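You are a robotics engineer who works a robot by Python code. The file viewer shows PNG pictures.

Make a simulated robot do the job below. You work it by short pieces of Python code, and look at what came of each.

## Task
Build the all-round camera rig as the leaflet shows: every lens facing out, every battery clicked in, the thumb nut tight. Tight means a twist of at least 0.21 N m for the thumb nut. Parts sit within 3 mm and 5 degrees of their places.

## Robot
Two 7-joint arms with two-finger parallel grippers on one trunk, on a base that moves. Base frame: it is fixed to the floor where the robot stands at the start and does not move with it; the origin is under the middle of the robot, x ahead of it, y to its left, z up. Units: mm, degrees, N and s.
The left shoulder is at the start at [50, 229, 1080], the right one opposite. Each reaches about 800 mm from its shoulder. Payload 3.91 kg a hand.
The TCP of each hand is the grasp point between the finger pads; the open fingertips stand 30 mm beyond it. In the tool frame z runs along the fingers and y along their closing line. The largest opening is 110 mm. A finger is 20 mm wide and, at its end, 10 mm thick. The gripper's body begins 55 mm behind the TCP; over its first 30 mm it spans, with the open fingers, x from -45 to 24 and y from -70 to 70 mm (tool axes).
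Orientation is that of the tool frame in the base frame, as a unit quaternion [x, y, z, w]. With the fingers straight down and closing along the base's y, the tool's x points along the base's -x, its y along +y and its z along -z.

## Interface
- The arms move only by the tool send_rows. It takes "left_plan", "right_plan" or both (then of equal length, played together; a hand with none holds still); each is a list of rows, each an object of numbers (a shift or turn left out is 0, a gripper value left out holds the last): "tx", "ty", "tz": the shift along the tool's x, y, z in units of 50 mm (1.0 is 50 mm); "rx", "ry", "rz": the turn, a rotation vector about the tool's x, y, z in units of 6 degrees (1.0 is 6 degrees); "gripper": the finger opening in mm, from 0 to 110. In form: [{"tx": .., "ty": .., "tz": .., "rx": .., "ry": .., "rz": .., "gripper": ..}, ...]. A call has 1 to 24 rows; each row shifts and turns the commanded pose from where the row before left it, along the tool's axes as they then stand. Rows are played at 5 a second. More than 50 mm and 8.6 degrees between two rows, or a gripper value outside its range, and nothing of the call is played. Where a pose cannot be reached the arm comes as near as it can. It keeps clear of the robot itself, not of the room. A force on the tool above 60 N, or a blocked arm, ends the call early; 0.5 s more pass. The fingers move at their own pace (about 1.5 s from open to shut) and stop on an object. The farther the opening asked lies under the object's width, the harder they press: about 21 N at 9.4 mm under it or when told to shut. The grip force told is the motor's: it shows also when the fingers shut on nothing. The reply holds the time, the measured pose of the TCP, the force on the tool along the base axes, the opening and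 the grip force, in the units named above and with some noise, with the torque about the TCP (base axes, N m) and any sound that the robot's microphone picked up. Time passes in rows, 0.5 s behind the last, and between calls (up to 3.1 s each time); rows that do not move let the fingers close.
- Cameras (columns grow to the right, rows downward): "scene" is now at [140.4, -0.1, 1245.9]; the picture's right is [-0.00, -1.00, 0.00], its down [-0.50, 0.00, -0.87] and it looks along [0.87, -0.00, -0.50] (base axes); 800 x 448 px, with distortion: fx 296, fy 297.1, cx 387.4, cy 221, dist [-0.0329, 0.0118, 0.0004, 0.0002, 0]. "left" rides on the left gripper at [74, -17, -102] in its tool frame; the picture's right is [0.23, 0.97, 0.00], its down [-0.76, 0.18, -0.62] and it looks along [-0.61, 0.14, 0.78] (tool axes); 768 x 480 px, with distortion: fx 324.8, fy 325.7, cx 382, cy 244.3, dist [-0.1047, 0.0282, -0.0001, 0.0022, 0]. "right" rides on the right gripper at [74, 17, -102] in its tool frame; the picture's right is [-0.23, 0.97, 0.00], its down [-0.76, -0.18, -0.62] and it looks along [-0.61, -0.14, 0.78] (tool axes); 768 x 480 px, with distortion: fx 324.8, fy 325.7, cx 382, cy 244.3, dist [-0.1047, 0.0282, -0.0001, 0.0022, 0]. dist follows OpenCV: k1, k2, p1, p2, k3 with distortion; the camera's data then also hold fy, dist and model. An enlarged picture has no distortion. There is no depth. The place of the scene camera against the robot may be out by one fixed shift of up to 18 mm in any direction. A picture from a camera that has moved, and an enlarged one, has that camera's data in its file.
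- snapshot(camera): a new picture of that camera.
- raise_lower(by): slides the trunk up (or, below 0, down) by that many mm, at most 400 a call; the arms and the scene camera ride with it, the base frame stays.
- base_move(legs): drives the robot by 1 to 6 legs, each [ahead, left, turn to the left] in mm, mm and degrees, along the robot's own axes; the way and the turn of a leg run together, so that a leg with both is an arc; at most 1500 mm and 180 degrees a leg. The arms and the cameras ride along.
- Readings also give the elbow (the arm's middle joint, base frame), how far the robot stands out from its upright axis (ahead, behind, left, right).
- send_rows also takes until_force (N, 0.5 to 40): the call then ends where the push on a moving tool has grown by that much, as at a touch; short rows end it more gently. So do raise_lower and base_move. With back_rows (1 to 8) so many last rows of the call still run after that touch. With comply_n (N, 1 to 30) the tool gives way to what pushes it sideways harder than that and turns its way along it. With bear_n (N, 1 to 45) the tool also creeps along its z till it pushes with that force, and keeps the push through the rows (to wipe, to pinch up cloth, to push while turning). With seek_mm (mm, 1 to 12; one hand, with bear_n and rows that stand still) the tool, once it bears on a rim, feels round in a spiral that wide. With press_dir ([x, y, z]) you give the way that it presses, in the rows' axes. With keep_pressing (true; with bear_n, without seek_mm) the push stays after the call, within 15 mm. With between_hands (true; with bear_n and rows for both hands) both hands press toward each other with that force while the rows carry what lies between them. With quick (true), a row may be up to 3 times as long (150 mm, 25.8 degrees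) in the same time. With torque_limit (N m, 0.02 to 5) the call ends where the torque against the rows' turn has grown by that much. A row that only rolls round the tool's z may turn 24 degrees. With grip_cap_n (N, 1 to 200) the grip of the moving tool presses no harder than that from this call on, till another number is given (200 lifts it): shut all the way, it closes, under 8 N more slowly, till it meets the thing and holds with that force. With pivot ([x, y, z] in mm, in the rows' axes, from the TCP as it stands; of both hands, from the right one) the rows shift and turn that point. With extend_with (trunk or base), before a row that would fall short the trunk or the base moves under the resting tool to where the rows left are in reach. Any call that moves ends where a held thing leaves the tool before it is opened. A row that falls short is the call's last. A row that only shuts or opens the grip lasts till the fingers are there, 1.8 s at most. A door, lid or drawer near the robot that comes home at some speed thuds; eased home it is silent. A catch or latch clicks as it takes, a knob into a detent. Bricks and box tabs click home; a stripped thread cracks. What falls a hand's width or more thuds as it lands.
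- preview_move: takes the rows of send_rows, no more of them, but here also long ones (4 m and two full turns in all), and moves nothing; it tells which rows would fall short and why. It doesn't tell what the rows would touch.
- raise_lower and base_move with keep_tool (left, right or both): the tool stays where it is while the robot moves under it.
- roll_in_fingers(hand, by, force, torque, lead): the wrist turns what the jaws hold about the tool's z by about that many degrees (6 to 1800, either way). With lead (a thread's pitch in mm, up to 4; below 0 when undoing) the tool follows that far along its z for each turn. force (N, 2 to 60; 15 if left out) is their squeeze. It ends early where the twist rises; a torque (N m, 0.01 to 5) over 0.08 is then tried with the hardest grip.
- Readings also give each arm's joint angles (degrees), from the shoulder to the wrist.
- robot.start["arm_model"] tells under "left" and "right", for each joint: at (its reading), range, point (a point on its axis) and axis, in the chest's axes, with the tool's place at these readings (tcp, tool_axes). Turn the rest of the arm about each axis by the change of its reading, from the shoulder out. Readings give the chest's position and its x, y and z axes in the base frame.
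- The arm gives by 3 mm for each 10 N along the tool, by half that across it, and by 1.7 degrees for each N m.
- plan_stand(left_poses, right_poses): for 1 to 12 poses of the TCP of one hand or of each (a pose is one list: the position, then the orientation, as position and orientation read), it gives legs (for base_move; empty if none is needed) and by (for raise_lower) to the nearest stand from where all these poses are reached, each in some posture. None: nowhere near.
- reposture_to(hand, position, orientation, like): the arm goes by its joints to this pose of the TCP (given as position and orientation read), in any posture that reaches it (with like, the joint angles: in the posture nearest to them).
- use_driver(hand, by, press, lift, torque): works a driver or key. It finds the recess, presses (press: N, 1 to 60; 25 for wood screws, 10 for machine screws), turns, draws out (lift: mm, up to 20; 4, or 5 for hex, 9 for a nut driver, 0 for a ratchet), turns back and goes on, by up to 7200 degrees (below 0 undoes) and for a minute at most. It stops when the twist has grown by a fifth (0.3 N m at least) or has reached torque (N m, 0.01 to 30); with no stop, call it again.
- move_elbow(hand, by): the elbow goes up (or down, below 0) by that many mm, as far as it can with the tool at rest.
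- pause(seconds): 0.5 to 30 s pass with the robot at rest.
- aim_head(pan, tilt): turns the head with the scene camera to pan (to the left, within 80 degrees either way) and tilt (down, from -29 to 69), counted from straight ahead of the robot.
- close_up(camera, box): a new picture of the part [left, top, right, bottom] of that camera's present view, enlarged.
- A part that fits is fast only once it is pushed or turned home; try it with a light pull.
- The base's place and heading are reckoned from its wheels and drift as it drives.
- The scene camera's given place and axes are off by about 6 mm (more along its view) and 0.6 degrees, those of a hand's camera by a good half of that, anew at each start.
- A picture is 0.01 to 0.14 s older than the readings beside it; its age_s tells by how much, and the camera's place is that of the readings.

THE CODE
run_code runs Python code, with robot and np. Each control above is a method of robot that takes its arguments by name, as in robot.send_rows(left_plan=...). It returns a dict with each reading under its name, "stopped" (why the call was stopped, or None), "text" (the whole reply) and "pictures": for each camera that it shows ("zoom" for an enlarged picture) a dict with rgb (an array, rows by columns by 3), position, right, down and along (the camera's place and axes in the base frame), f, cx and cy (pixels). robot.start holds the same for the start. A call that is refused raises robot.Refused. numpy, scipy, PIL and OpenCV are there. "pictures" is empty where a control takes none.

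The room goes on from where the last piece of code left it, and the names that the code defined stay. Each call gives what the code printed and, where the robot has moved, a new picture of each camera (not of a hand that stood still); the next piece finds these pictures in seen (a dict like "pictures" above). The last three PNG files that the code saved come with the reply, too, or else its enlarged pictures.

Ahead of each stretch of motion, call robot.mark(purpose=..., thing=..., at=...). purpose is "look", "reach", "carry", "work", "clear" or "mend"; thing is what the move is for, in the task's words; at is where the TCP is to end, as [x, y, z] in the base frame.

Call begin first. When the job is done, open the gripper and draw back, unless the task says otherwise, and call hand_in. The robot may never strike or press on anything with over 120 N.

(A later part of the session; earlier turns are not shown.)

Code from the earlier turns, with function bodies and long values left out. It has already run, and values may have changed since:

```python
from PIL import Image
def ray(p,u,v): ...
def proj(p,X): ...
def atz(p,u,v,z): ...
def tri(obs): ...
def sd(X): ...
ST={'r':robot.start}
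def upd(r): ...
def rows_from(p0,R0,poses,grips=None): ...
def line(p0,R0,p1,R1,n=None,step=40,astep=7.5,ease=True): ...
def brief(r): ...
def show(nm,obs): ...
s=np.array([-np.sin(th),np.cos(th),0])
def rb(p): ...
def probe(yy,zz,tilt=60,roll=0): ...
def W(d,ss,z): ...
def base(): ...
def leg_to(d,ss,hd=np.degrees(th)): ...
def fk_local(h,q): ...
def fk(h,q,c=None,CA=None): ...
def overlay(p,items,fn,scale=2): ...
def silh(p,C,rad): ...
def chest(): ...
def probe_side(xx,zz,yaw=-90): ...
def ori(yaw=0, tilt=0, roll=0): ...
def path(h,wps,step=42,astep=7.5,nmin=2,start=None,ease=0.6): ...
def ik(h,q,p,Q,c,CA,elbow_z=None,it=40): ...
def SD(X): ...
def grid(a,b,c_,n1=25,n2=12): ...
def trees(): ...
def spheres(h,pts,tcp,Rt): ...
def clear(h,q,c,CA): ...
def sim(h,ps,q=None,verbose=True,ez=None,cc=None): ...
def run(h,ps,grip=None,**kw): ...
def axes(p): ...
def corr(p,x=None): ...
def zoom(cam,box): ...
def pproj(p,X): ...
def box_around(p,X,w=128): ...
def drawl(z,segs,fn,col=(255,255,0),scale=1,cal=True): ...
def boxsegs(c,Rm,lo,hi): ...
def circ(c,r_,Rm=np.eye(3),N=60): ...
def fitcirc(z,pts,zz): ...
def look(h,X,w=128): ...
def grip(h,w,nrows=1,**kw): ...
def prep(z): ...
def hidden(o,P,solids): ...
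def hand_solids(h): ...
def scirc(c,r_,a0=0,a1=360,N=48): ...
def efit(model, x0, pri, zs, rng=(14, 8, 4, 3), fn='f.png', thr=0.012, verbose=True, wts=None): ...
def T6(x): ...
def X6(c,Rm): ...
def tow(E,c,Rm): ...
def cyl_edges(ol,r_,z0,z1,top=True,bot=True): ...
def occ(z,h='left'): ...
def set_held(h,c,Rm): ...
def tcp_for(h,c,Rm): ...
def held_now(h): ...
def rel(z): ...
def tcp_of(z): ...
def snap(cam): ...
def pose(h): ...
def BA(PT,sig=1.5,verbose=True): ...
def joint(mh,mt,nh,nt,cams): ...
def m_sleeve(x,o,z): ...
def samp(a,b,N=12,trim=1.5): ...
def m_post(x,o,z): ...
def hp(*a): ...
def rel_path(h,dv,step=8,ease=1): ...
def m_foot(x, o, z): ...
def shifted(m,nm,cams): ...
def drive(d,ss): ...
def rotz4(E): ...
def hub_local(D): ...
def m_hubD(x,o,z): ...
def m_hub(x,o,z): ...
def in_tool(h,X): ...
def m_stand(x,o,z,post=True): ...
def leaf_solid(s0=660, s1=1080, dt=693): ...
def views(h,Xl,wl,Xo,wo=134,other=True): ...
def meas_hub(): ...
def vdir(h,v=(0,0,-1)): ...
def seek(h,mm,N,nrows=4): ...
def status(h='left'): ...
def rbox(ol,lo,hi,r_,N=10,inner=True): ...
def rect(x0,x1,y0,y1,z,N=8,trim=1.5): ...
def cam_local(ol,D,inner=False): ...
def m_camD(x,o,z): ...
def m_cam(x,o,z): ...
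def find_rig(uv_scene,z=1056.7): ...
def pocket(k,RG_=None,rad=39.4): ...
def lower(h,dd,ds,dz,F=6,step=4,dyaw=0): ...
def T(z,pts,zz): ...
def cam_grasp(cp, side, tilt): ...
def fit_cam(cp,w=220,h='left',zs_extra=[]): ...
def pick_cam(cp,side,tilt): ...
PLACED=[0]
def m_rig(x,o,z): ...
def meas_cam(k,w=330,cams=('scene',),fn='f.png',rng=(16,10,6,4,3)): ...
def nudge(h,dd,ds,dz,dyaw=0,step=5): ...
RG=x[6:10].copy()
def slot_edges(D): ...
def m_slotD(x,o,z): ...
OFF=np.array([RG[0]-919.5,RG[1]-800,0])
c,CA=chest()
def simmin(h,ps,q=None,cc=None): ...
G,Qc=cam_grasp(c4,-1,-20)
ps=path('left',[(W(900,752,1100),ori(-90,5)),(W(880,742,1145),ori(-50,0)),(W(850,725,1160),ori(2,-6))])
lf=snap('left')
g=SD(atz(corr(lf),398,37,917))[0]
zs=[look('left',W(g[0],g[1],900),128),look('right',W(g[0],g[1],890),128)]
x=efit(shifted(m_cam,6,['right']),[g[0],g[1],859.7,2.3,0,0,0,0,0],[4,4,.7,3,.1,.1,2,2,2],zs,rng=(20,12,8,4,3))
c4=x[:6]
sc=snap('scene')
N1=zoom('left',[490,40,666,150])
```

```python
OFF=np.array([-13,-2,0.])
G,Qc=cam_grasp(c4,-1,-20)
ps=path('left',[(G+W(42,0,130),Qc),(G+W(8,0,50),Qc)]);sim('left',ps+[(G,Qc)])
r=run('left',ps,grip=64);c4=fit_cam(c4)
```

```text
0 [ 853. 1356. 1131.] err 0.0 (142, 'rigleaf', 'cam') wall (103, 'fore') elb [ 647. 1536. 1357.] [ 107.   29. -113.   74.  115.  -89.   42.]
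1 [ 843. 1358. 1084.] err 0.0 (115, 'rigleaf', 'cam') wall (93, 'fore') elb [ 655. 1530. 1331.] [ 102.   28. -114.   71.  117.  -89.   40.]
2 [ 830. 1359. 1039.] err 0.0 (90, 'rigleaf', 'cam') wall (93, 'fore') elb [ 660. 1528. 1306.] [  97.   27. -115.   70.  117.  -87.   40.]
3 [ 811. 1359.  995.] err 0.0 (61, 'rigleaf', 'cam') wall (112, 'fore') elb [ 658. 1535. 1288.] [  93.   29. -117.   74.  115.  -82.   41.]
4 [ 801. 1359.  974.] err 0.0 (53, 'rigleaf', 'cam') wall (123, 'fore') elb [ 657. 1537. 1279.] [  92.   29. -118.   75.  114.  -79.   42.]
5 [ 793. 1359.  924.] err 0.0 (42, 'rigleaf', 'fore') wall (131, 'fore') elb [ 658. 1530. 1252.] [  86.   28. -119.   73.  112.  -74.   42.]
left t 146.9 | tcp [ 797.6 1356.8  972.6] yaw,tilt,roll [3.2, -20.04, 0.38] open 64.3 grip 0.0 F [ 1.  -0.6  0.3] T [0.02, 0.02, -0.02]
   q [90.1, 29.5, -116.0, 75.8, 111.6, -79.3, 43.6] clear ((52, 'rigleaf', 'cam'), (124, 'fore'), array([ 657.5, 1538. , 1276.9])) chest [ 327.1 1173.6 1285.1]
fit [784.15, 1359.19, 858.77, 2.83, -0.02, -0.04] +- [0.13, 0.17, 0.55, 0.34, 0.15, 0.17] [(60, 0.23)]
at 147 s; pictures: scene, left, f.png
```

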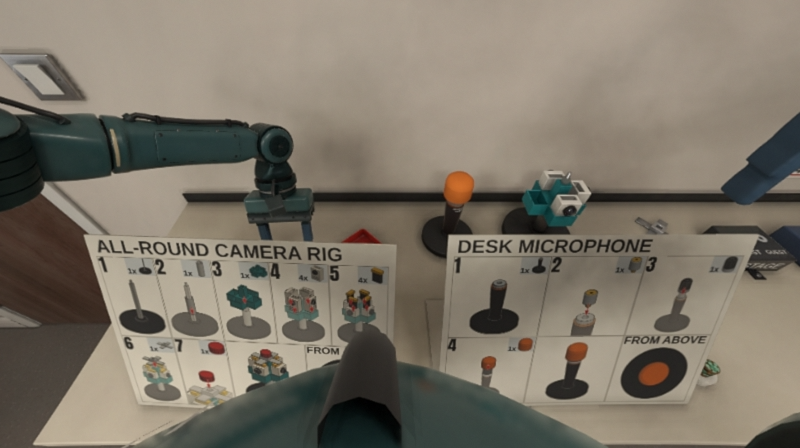

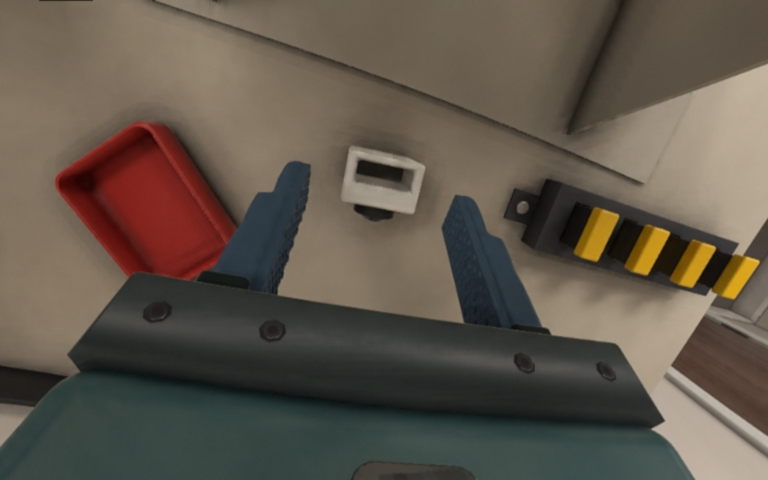

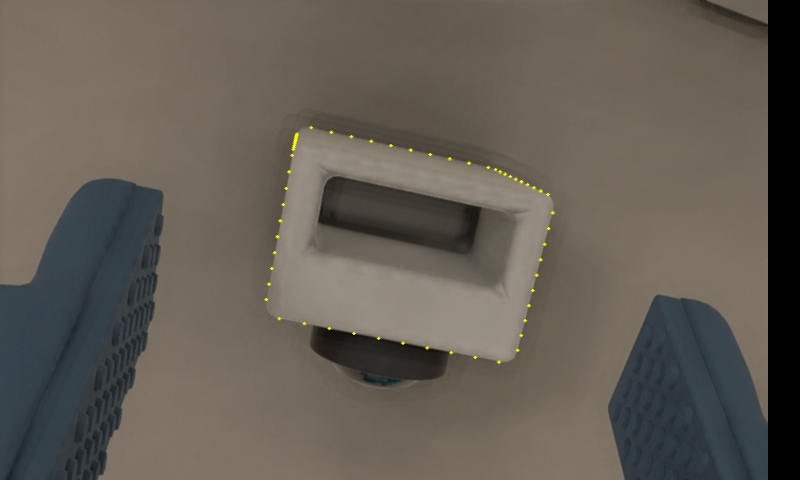

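```python
z=occ(look('left',W(c4[0],c4[1],910),160))
xx=efit(m_slotD,[*c4[:4],-4,5.8,15.4,1.7],[1,1,1,1,1,1,1,.5],[z],rng=(12,8,5,3),fn='g.png')
N2=zoom('left',[545,170,768,310]);Image.fromarray(N2['rgb']).save('h.png')
c4=pick_cam(c4,-1,-20)
```

```text
fit [784.17, 1359.28, 858.38, 2.91, -3.79, 6.05, 15.83, 1.71] +- [0.08, 0.07, 0.39, 0.22, 0.11, 0.07, 0.12, 0.45] [(90, 0.29)]
left t 148.9 | tcp [ 791.6 1359.9  925.9] yaw,tilt,roll [2.41, -20.01, -0.19] open 58.2 grip 0.1 F [ 0.   0.3 -0.2] T [0.02, -0.01, 0.0]
   q [84.4, 28.9, -116.2, 73.1, 109.0, -75.2, 41.4] clear ((41, 'rigleaf', 'fore'), (130, 'fore'), array([ 656.6, 1535.1, 1249. ])) chest [ 327.1 1173.6 1285.1]
fit [784.67, 1357.91, 858.9, 2.78, 0.02, -0.02] +- [0.13, 0.16, 0.41, 0.37, 0.16, 0.17] [(55, 0.21)]
in tool [-0.1 -1.6 20.8]
left t 149.9 | tcp [ 791.6 1359.9  925.8] yaw,tilt,roll [2.4, -20.01, -0.2] open 41.3 grip 20.5 F [0.6 0.  0.3] T [-0.01, -0.01, 0.02]
   q [84.4, 28.9, -116.2, 73.1, 109.0, -75.2, 41.4] clear ((41, 'rigleaf', 'fore'), (130, 'fore'), array([ 656.6, 1535.1, 1249. ])) chest [ 327.1 1173.6 1285.1]
   >> left_mean force: [-0.11, 0.32, 0.18]
   >> right_mean force: [-0.06, -0.11, -0.05]
fit [784.66, 1359.53, 859.08, 2.34, 0.01, 0.0] +- [0.14, 0.18, 0.52, 0.44, 0.16, 0.18] [(40, 0.22)]
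at 150 s; pictures: scene, left, g.png, h.png, f.png
```

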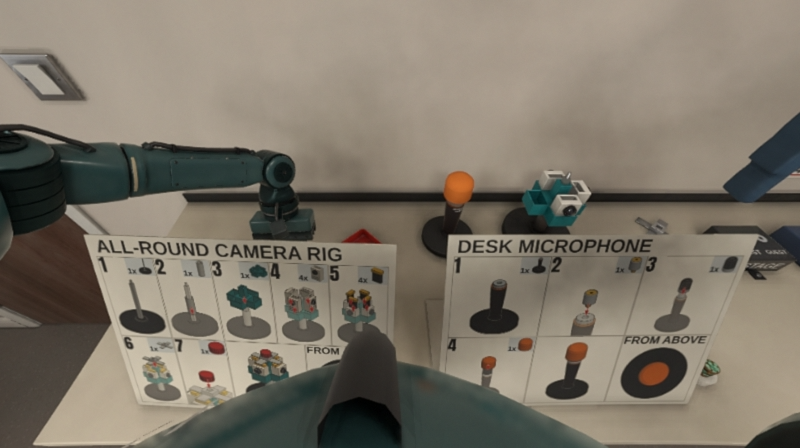

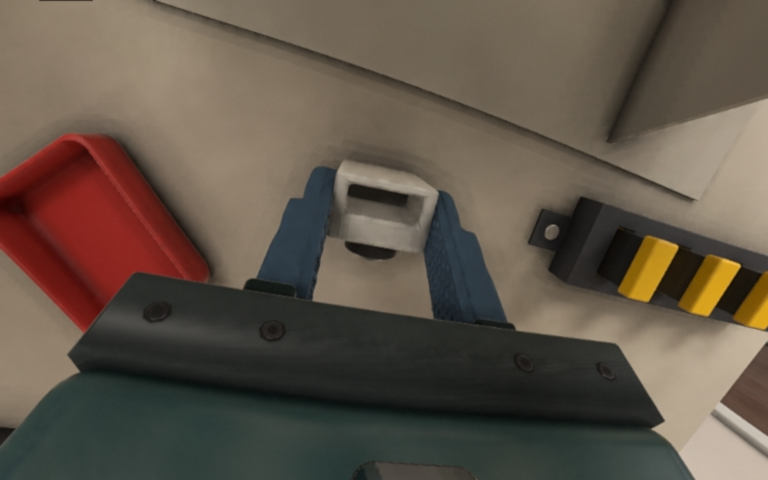

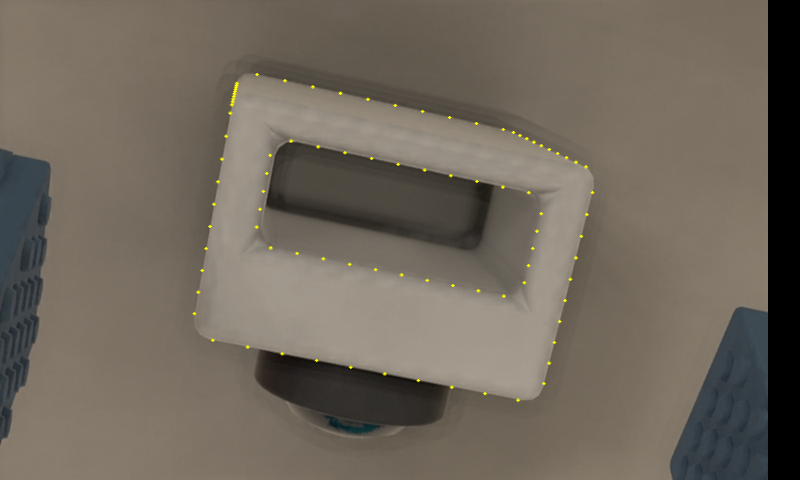

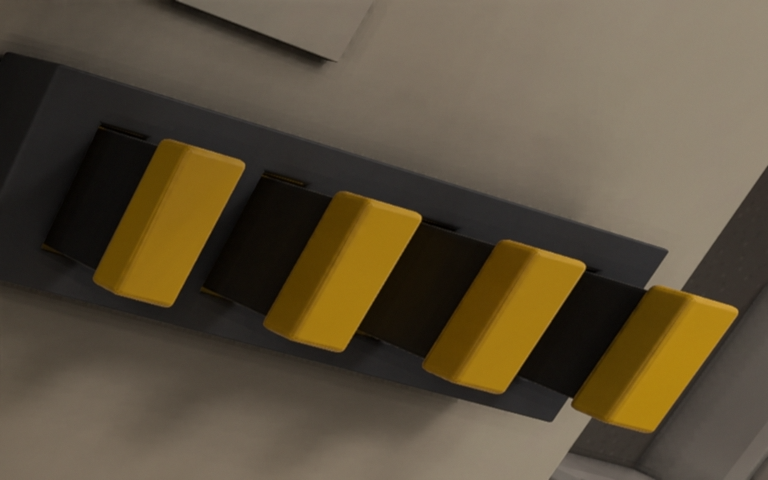

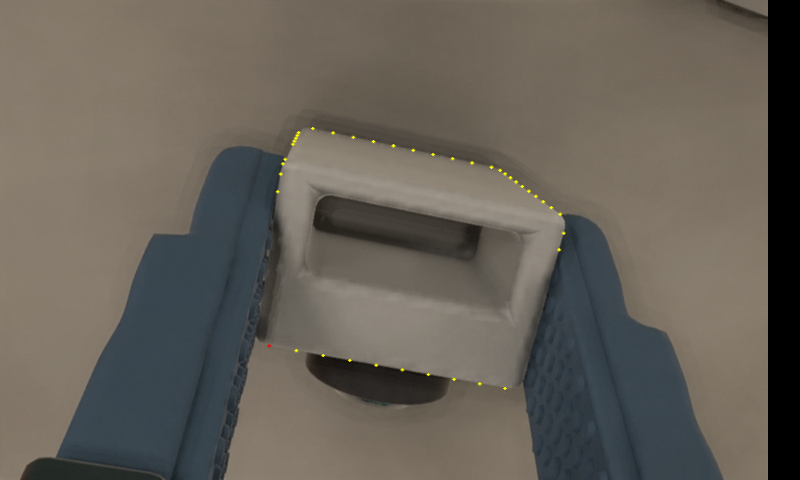

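```python
N3=zoom('left',[570,195,768,335]);print('wedge corner',T(snap('left'),[(609,142),(768,100)],862))
robot.mark(purpose='carry',thing='camera',at=W(903,835,1027).tolist())
ps=path('left',[hp(792,1359,905,2.4,0,0),hp(835,1357,1010,15,0,0),hp(875,1345,1085,55,0,0),hp(890,1335,1100,90,0,0)]);sim('left',ps)
print(robot.preview_move(left_plan=rows_from(*pose('left'),ps))['text'])
```

```text
wedge corner [array([ 721.4, 1486.6,  862. ]), array([ 670. , 1578.2,  862. ])]
0 [ 795. 1360.  950.] err 0.0 (56, 'rigleaf', 'fore') wall (128, 'fore') elb [ 656. 1539. 1262.] [  87.   30. -116.   75.  110.  -77.   42.]
1 [ 804. 1359.  991.] err 0.0 (55, 'rigleaf', 'cam') wall (119, 'fore') elb [ 655. 1543. 1282.] [  91.   31. -114.   76.  112.  -81.   44.]
2 [ 822. 1359. 1034.] err 0.0 (83, 'rigleaf', 'cam') wall (102, 'fore') elb [ 655. 1542. 1301.] [  95.   30. -112.   73.  115.  -86.   47.]
3 [ 838. 1359. 1070.] err 0.0 (116, 'rigleaf', 'cam') wall (87, 'fore') elb [ 657. 1537. 1315.] [  98.   29. -111.   69.  118.  -89.   49.]
4 [ 849. 1358. 1091.] err 0.0 (139, 'rigleaf', 'body') wall (79, 'fore') elb [ 656. 1535. 1323.] [  99.   29. -110.   67.  120.  -90.   54.]
5 [ 857. 1357. 1110.] err 0.0 (145, 'rigleaf', 'body') wall (73, 'fore') elb [ 656. 1535. 1330.] [ 101.   29. -110.   65.  122.  -91.   60.]
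6 [ 865. 1355. 1125.] err 0.0 (152, 'rigleaf', 'body') wall (64, 'body') elb [ 654. 1535. 1336.] [ 102.   29. -109.   63.  124.  -91.   66.]
7 [ 871. 1354. 1138.] err 0.0 (157, 'rigleaf', 'body') wall (57, 'body') elb [ 653. 1536. 1342.] [ 103.   29. -109.   63.  125.  -90.   72.]
8 [ 876. 1352. 1147.] err 0.0 (161, 'rigleaf', 'body') wall (53, 'body') elb [ 651. 1539. 1347.] [ 104.   30. -109.   63.  126.  -88.   79.]
9 [ 880. 1350. 1153.] err 0.0 (163, 'rigleaf', 'body') wall (52, 'body') elb [ 648. 1542. 1350.] [ 105.   31. -110.   64.  127.  -86.   86.]
10 [ 883. 1348. 1158.] err 0.0 (164, 'rigleaf', 'body') wall (52, 'body') elb [ 645. 1546. 1354.] [ 106.   31. -110.   66.  127.  -84.   94.]
11 [ 885. 1346. 1162.] err 0.0 (166, 'rigleaf', 'body') wall (55, 'body') elb [ 641. 1551. 1359.] [ 107.   32. -111.   67.  127.  -81.  101.]
12 [ 888. 1344. 1165.] err 0.0 (163, 'rigleaf', 'body') wall (59, 'body') elb [ 637. 1555. 1363.] [ 108.   33. -112.   69.  127.  -78.  109.]
13 [ 889. 1343. 1166.] err 0.0 (159, 'rigleaf', 'body') wall (65, 'body') elb [ 634. 1559. 1367.] [ 109.   34. -113.   72.  127.  -75.  117.]
14 [ 890. 1342. 1167.] err 0.0 (157, 'rigleaf', 'body') wall (68, 'body') elb [ 632. 1561. 1369.] [ 110.   34. -113.   73.  126.  -73.  121.]
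every row is in reach
at 150 s; pictures: scene, 481_zoom.png
```

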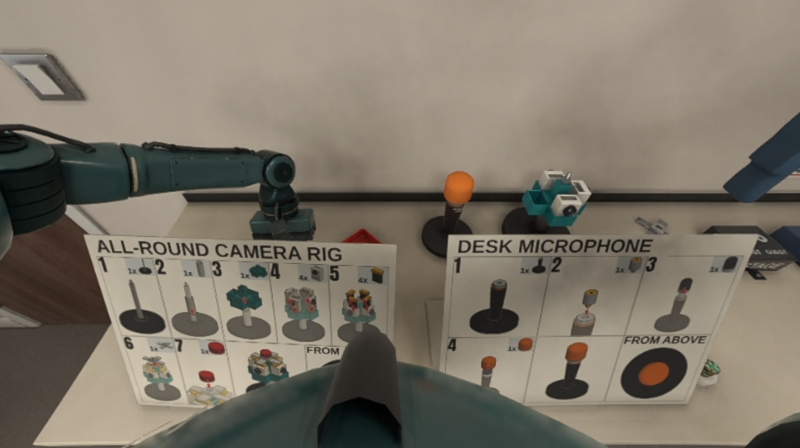

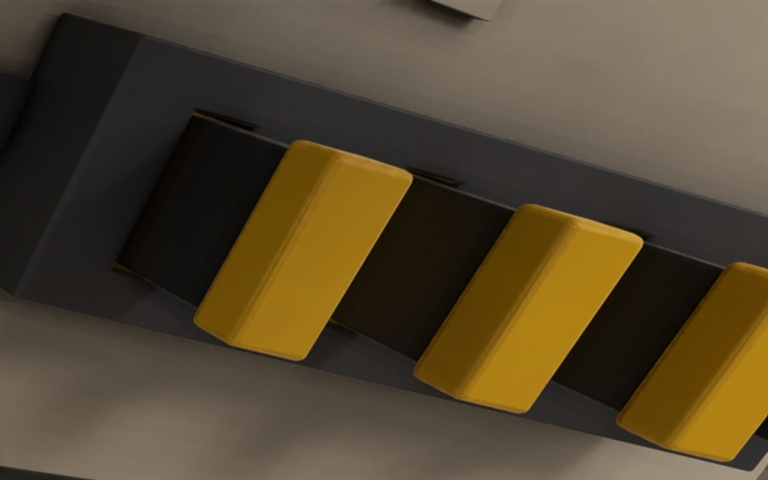

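```python
r=run('left',ps)
r=drive(324,680)
```

```text
left t 153.5 | tcp [ 889.6 1343.7 1165.2] yaw,tilt,roll [90.26, -20.2, -0.31] open 41.2 grip 20.5 F [0.6 0.4 0.8] T [0.02, -0.01, -0.01]
   q [110.6, 34.2, -114.3, 72.6, 127.2, -72.6, 120.6] clear ((155, 'rigleaf', 'body'), (69, 'body'), array([ 629.4, 1560.2, 1369.9])) chest [ 325.1 1173.4 1283.7]
left t 158.2 | tcp [ 883.8  843.3 1166.4] yaw,tilt,roll [90.65, -20.12, -0.27] open 41.2 grip 20.4 F [ 0.4  0.1 -0.9] T [0.03, -0.01, 0.03]
   q [110.6, 34.2, -114.3, 72.6, 127.2, -72.7, 120.5] clear ((89, 'post', 'tip'), (76, 'body'), array([ 621.2, 1057.1, 1369.6])) chest [ 320.7  667.4 1283. ]
base [321.7 662.2   0. ] -41.1
at 158 s; pictures: scene, right, left
```

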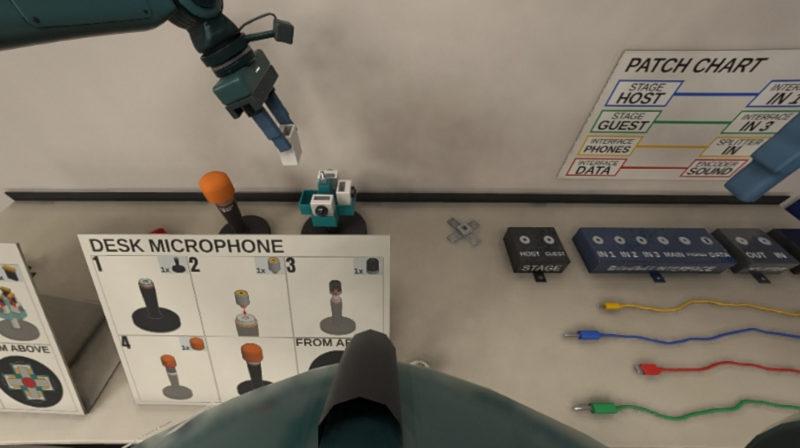

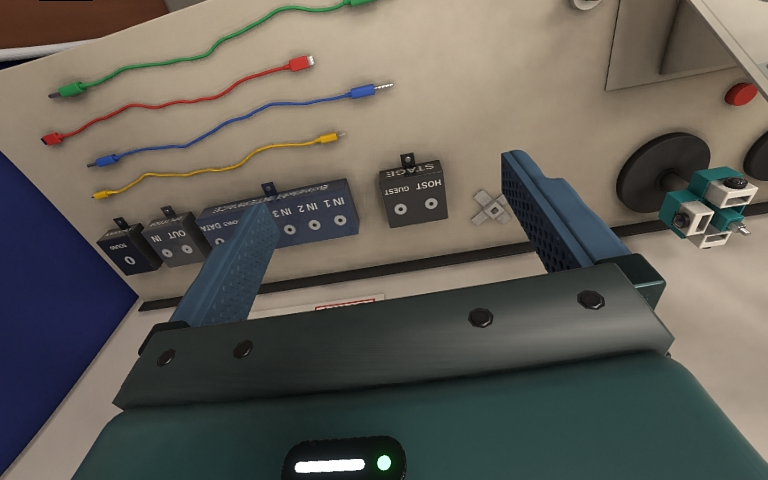

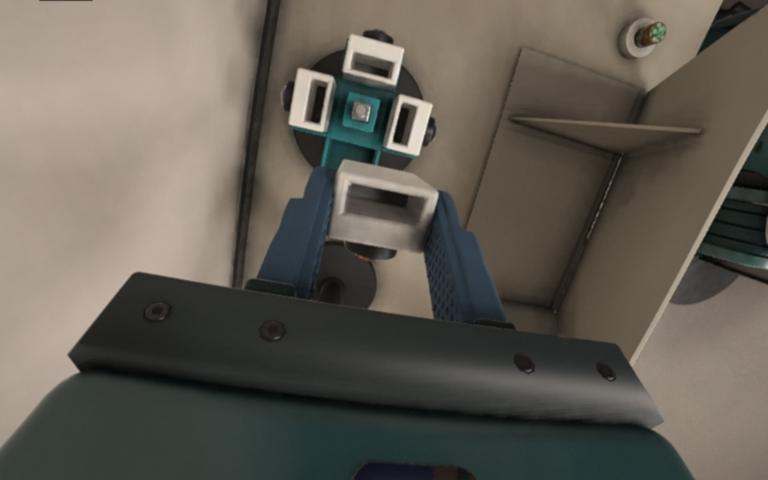

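```python
def locate_rig(uv,yaw=-0.3,w=240,cams=('right','scene'),fn='f.png'):
    g=SD(atz(corr(snap('left')),*uv,1056.7))[0]
    zs=[occ(look('left',W(g[0],g[1],1010),w))]+[z for z in views('left',[],[],W(g[0],g[1],1000),140) if z['cam'] in cams]
    x=efit(shifted(m_rig,4,['right','scene']),np.r_[g[:2],957.8,yaw,0,-2,1,-1,.5,1],[3,3,1,1.5]+[2.5]*6,zs,rng=(14,10,6,4,3),fn=fn);return x[:4]
RG=locate_rig((360,110));OFF=np.array([RG[0]-919.5,RG[1]-800,0])
a,b,yw=pocket(1)
ps=path('left',[hp(a-1,b+5,1060,yw,0,0),hp(a,b,RG[2]+29+13,yw,0,0)],step=25);print(simmin('left',ps)[1])
```

```text
fit [900.8, 792.27, 958.8, -1.01, 0.33, -3.94, 1.24, -1.08, -0.4, 1.14] +- [0.12, 0.11, 0.71, 0.11, 0.55, 0.67, 0.91, 0.87, 0.3, 1.04] [(145, 0.83), (175, 0.38), (212, 0.38)]
((1000000000.0,), 'wall', 49, 'err', np.float64(0.0), 'elb', [644.0, 1038.0, 1320.0], [99.0, 30.0, -116.0, 66.0, 125.0, -65.0, 114.0])
at 158 s; pictures: f.png
```

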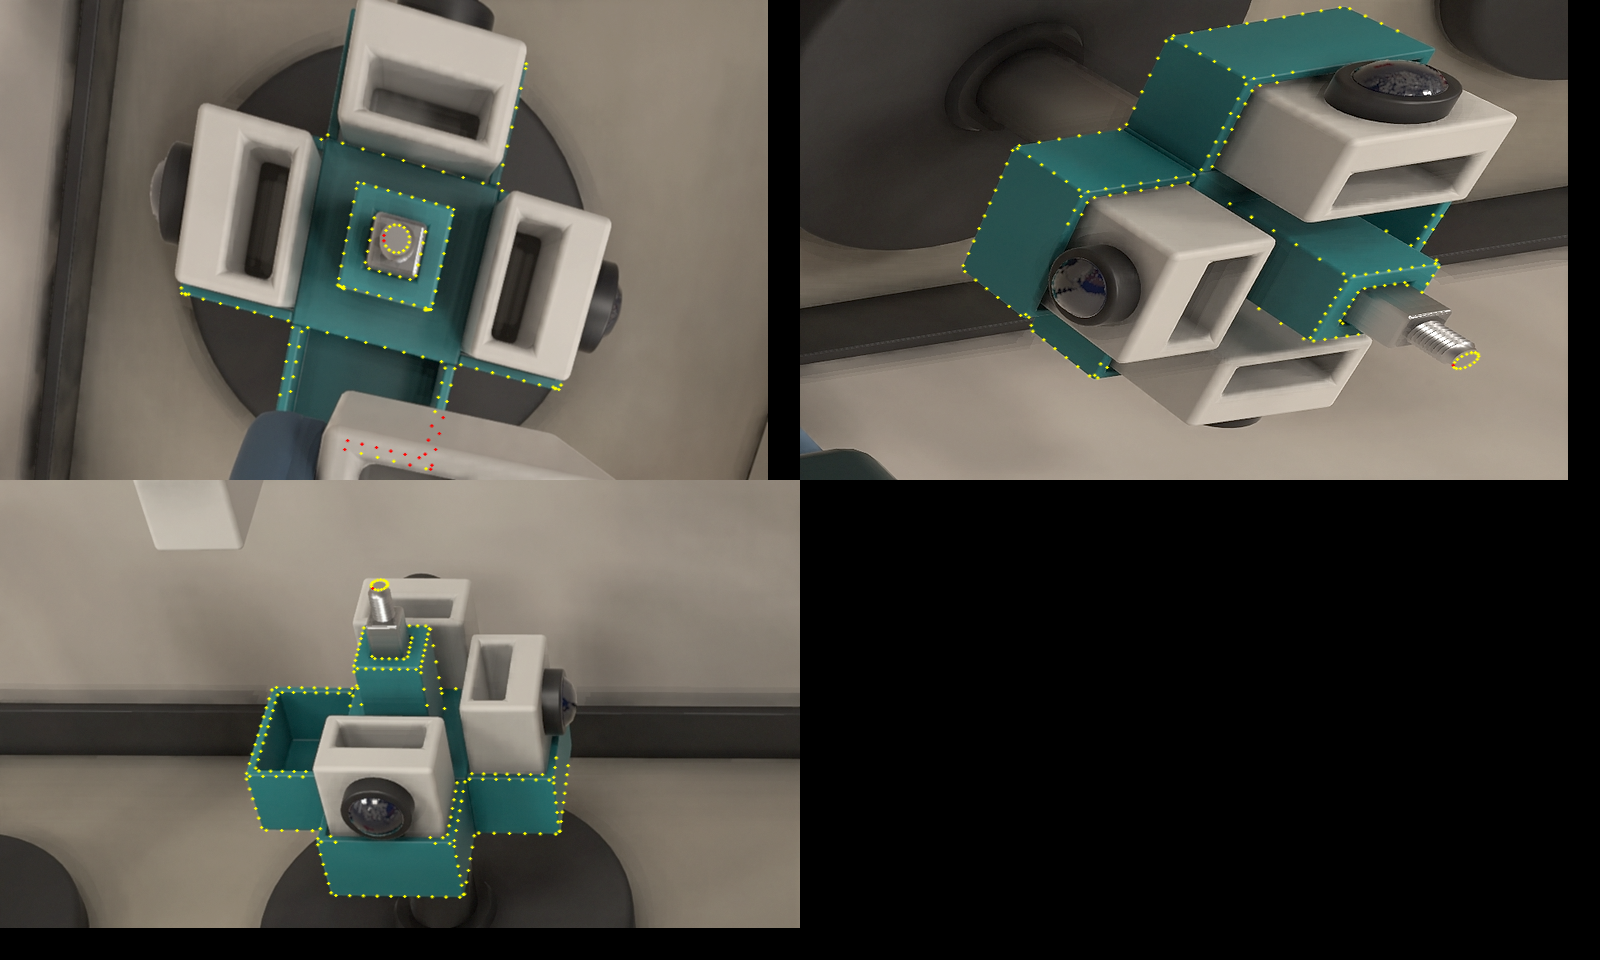

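```python
r=run('left',ps);x,m=meas_cam(1,w=380,cams=('scene','right'),rng=(24,16,10,6,4,3))
```

```text
left t 160.4 | tcp [ 900.9  839.8 1067.6] yaw,tilt,roll [89.34, -20.31, -0.24] open 41.2 grip 20.8 F [-0.4  0.  -1. ] T [0.02, 0.01, 0.03]
   q [99.1, 30.5, -115.2, 66.5, 124.8, -65.0, 114.6] clear ((25, 'post', 'tip'), (52, 'body'), array([ 643.2, 1042.1, 1320.2])) chest [ 321.   669.6 1284.9]
fit [901.12, 832.38, 1001.21, 89.36, 0.37, -0.09, 900.9, 792.74, 956.94, -1.02, 1.3, -4.57, 1.99, -0.9, -0.9, 2.73] +- [0.21, 0.16, 0.38, 0.31, 0.24, 0.24, 0.12, 0.09, 0.41, 0.12, 0.57, 0.69, 0.72, 0.92, 0.3, 0.92] [(159, 0.39), (181, 0.38), (226, 0.42)]
miss d,s,yaw [0.48, -0.25, -0.38] tilt [0.37, -0.09] above rim 15.27
at 160 s; pictures: scene, left, f.png
```

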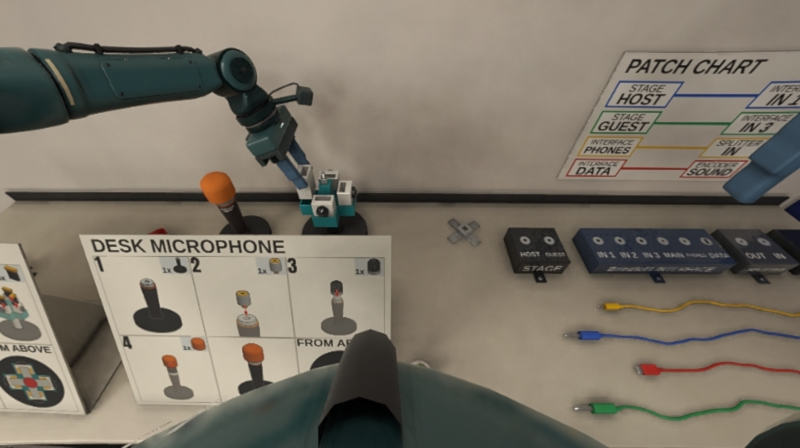

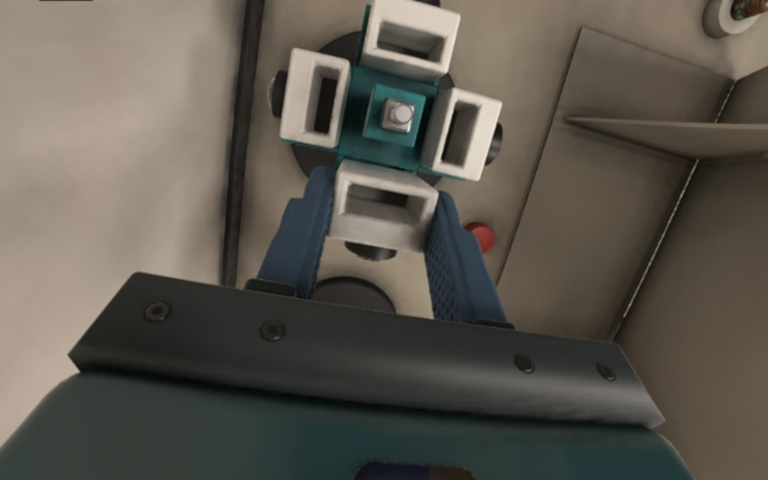

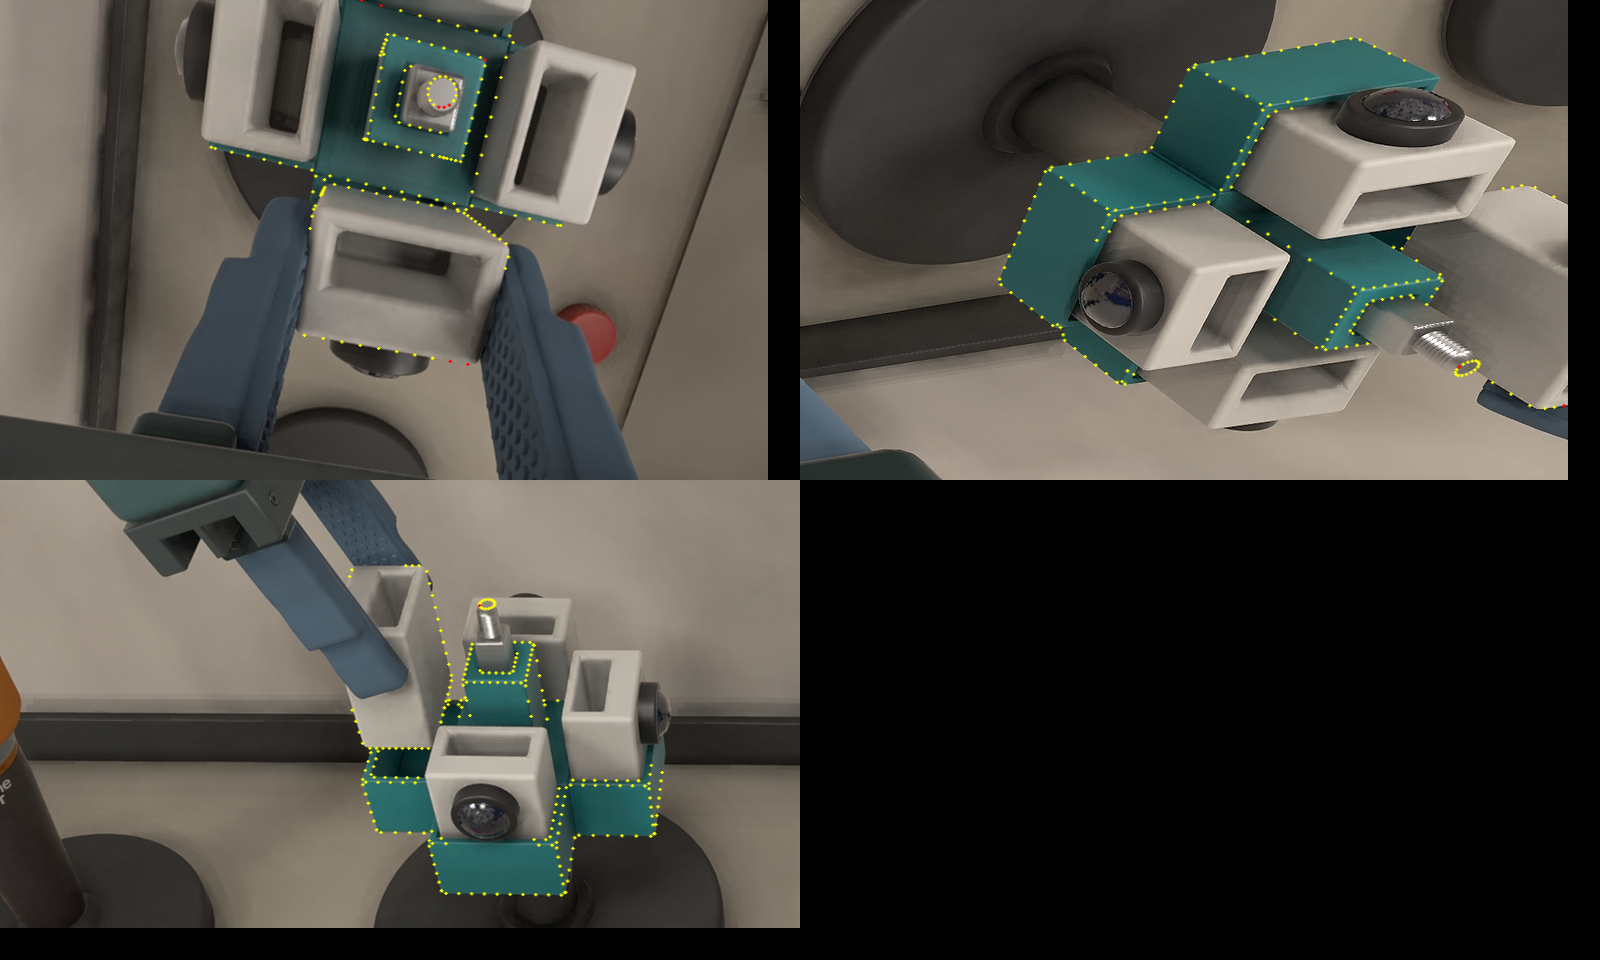

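```python
set_held('left',*T6(x[:6]));RG=x[6:10].copy()
r,hn=lower('left',m[0],m[1],46,dyaw=m[2]);print('above hub bottom',hn[2]-RG[2])
if hn[2]-RG[2]<5.5:
    robot.mark(purpose='clear',thing='camera',at=W(895,850,1100).tolist())
    r=grip('left',54);PLACED.append(1)
# battery: origin at the cap's top centre, local x across (thin), y along
def bat_local(ol,D,blen=45):
    cx,cy,ch,cr,bx,by=D
    E=[rbox(ol,(-cx,-cy,-ch),(cx,cy,0),cr,N=8,inner=False),rbox(ol,(-bx,-by,-blen),(bx,by,-ch+1),.6,N=8,inner=False)]
    e=cr*.45
    return np.vstack(E),[((-cx+e,-cy+e,-ch+e),(cx-e,cy-e,-e)),((-bx+.3,-by+.3,-blen+.3),(bx-.3,by-.3,-ch+1))]
def m_rack(x,o,z):
    # x: d,s,ztop,yaw,pitch between, dims
    Es=[];sol=[];c0,Rm=T6([x[0],x[1],x[2],x[3],0,0])
    for i in range(4):
        c=c0+Rm[:,0]*x[4]*i;E,so=bat_local((o-c)@Rm,x[5:11]);Es.append(tow(E,c,Rm));sol+=[(c,Rm,a,b) for a,b in so]
    sol.append((c0,Rm,(-23,-23,-60),(165,23,-28)))
    return np.vstack(Es),sol
def pershift(m,nm,zs):
    def f(x,o,z):
        j=[id(a) for a in zs].index(id(z));sh=W(*x[nm+3*(j-1):nm+3*j]) if j else np.zeros(3)
        E,s1=m(x[:nm],o-sh,z);E=E.copy();E[:,:3]+=sh
        return E,[(c+sh,a,b,c2) for c,a,b,c2 in s1]
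    return f
print(T(N1,[(212,190),(363,240),(508,288),(647,334)],905))
zs=[N1,N2,N3];g=T(N1,[(212,190)],905)[0]
xr=efit(pershift(m_rack,11,zs),[g[0],g[1],905,90,46.2,6.5,18,7,1,5.4,15,0,0,0,0,0,0],[3,3,2,2,.5,1.5,1.5,2,.4,1,1]+[1.5]*6,zs,rng=(20,14,8,5,3))
```

```text
left t 163.6 | tcp [ 901.1  838.8 1027.7] yaw,tilt,roll [88.89, -20.13, -0.06] open 41.2 grip 21.0 F [-0.6  0.3 -1.3] T [-0.05, 0.01, -0.01]
   q [94.0, 29.4, -114.5, 63.9, 123.2, -62.4, 112.4] clear ((31, 'post', 'tip'), (50, 'body'), array([ 647.9, 1036.6, 1296.2])) chest [ 320.9  669.5 1284.9]
   >> stopped in row 12 (left hand): the force on the tool changed by as much as was asked; the commanded pose now lies on the row's line, as far along as the tool got
held [901.09, 831.62, 961.34, 88.85, 0.19, 0.08]
above hub bottom 4.407992169913996
left t 164.8 | tcp [ 902.9  839.1 1027.1] yaw,tilt,roll [88.89, -20.16, -0.07] open 54.4 grip 0.0 F [ 0.   0.6 -0.5] T [0.0, -0.01, -0.01]
   q [93.9, 29.2, -114.4, 63.7, 123.2, -62.4, 112.4] clear ((30, 'post', 'tip'), (49, 'body'), array([ 648.4, 1035.7, 1295.7])) chest [ 321.   669.6 1284.9]
   >> left_mean force: [-0.2, -0.03, -0.07]
   >> right_mean force: [-0.08, 0.08, 0.2]
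[array([ 782.4, 1510.9,  905. ]), array([ 782.8, 1557. ,  905. ]), array([ 783.3, 1603.4,  905. ]), array([ 783.8, 1649.9,  905. ])]
fit [783.12, 1510.04, 905.33, 89.43, 45.92, 7.06, 17.24, 8.33, 0.94, 5.79, 14.88, -1.6, 0.44, 0.24, -0.67, -0.75, 1.12] +- [0.11, 0.71, 1.31, 0.04, 0.22, 0.24, 0.1, 0.44, 0.38, 0.82, 0.15, 0.17, 0.73, 0.76, 0.21, 0.73, 0.85] [(165, 1.0), (173, 0.19), (116, 0.25)]
at 165 s; pictures: scene, left, f.png
```

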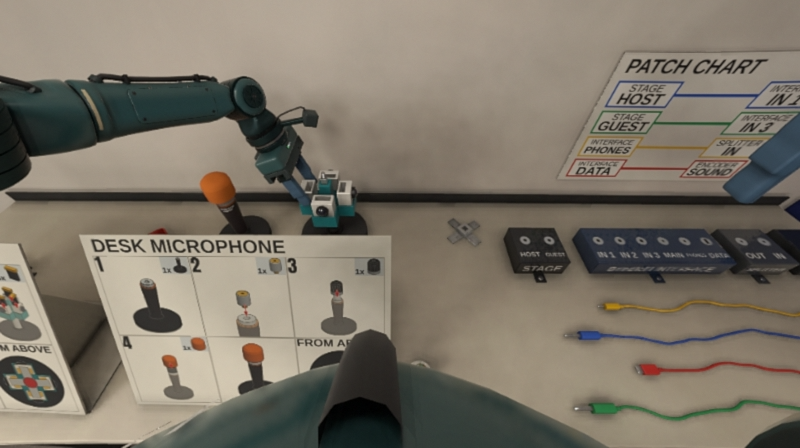

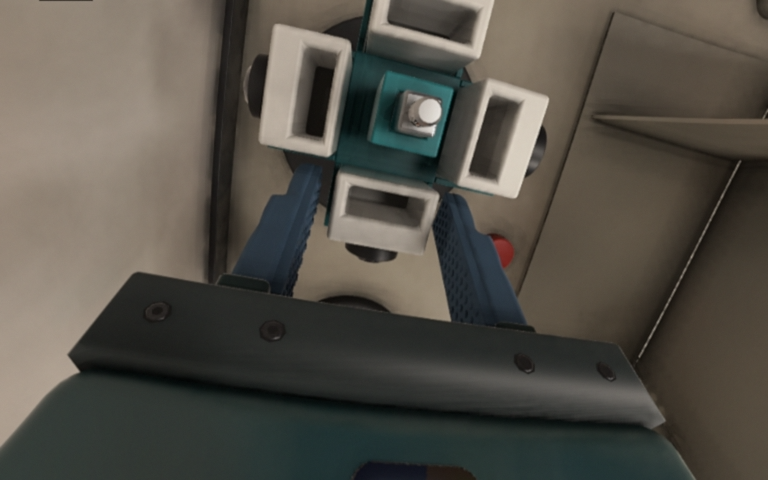

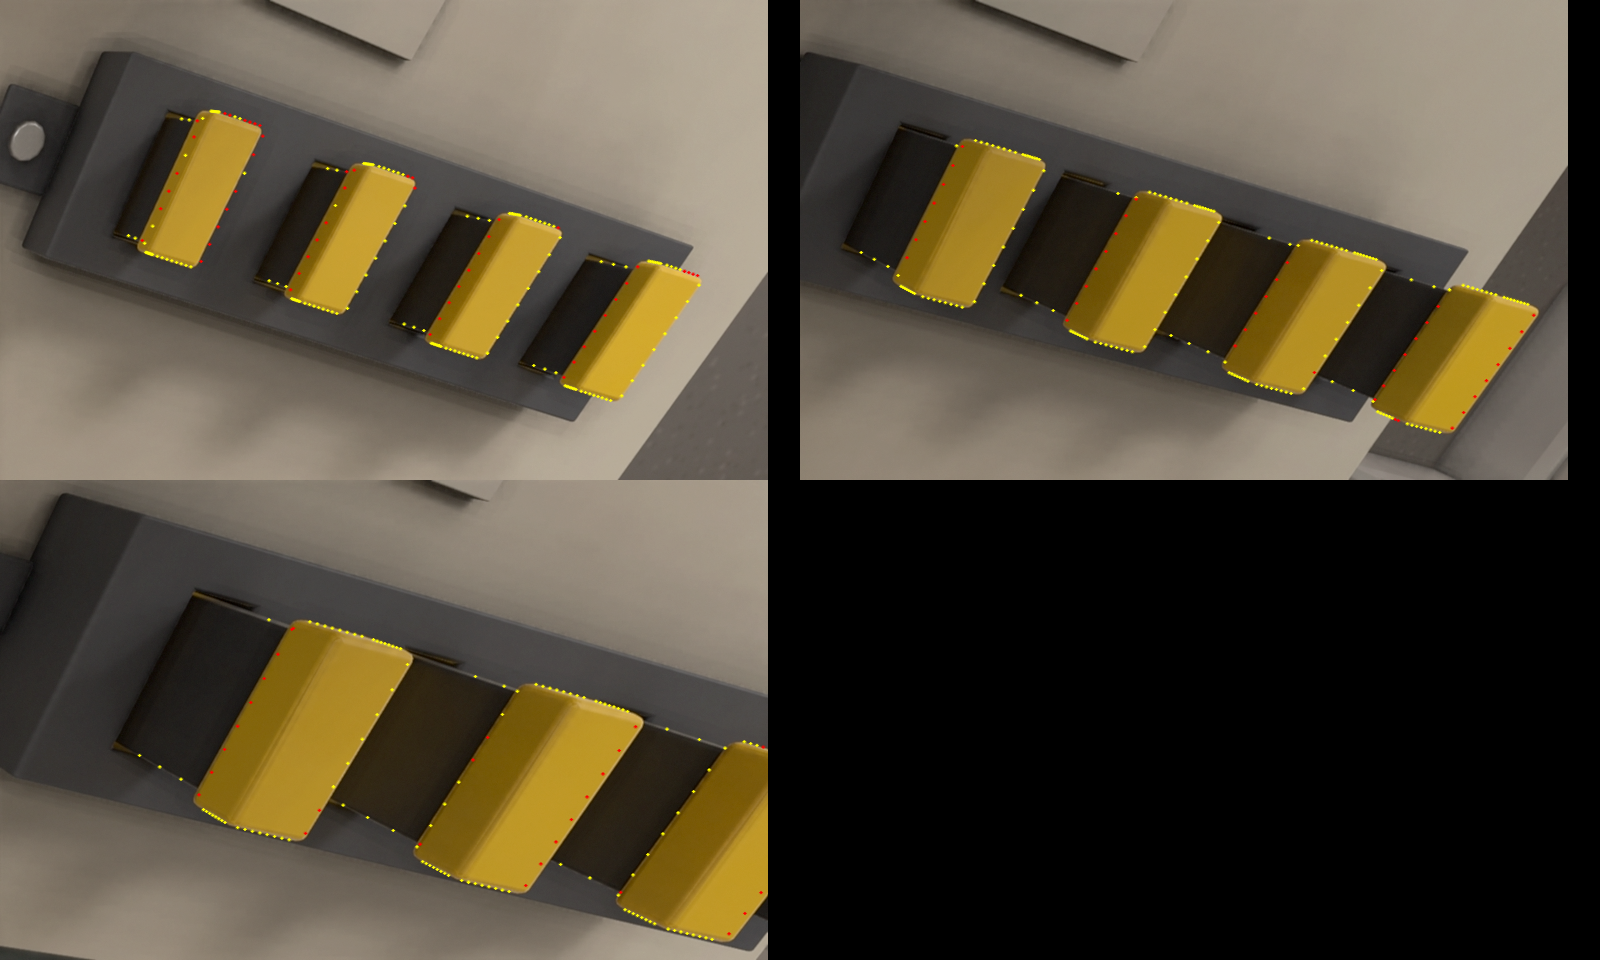

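```python
def m_rack(x,o,z):
    Es=[];sol=[];c0,Rm=T6([x[0],x[1],x[2],x[3],0,0])
    for i in range(4):
        c=c0+Rm[:,0]*x[4]*i;ol=(o-c)@Rm;E,so=bat_local(ol,x[5:11]);E=np.vstack([E,samp((-x[5]+.3,-15,-.3),(-x[5]+.3,15,-.3),8)]);Es.append(tow(E,c,Rm));sol+=[(c,Rm,a,b) for a,b in so]
    sol.append((c0,Rm,(-23,-23,-60),(165,23,-28)))
    return np.vstack(Es),sol
xr=efit(pershift(m_rack,11,zs),[783.1,1510,905,89.4,46,7.1,17.2,10,1,5.5,14.9,-1.6,.4,.2,-.7,-.7,1.1],[3,3,2,2,.5,1.5,1.5,2,.2,1,1]+[1.5]*6,zs,rng=(24,24,16,10,5,3),thr=.03)
```

```text
fit [783.35, 1509.02, 905.34, 89.41, 46.14, 7.97, 17.19, 7.93, 0.97, 5.61, 14.78, -1.92, 0.74, 0.27, -1.01, -0.39, 1.4] +- [0.08, 0.63, 1.28, 0.04, 0.19, 0.1, 0.08, 0.15, 0.19, 0.8, 0.15, 0.14, 0.49, 0.69, 0.17, 0.5, 0.81] [(248, 0.36), (241, 0.34), (161, 0.39)]
at 165 s; pictures: f.png
```

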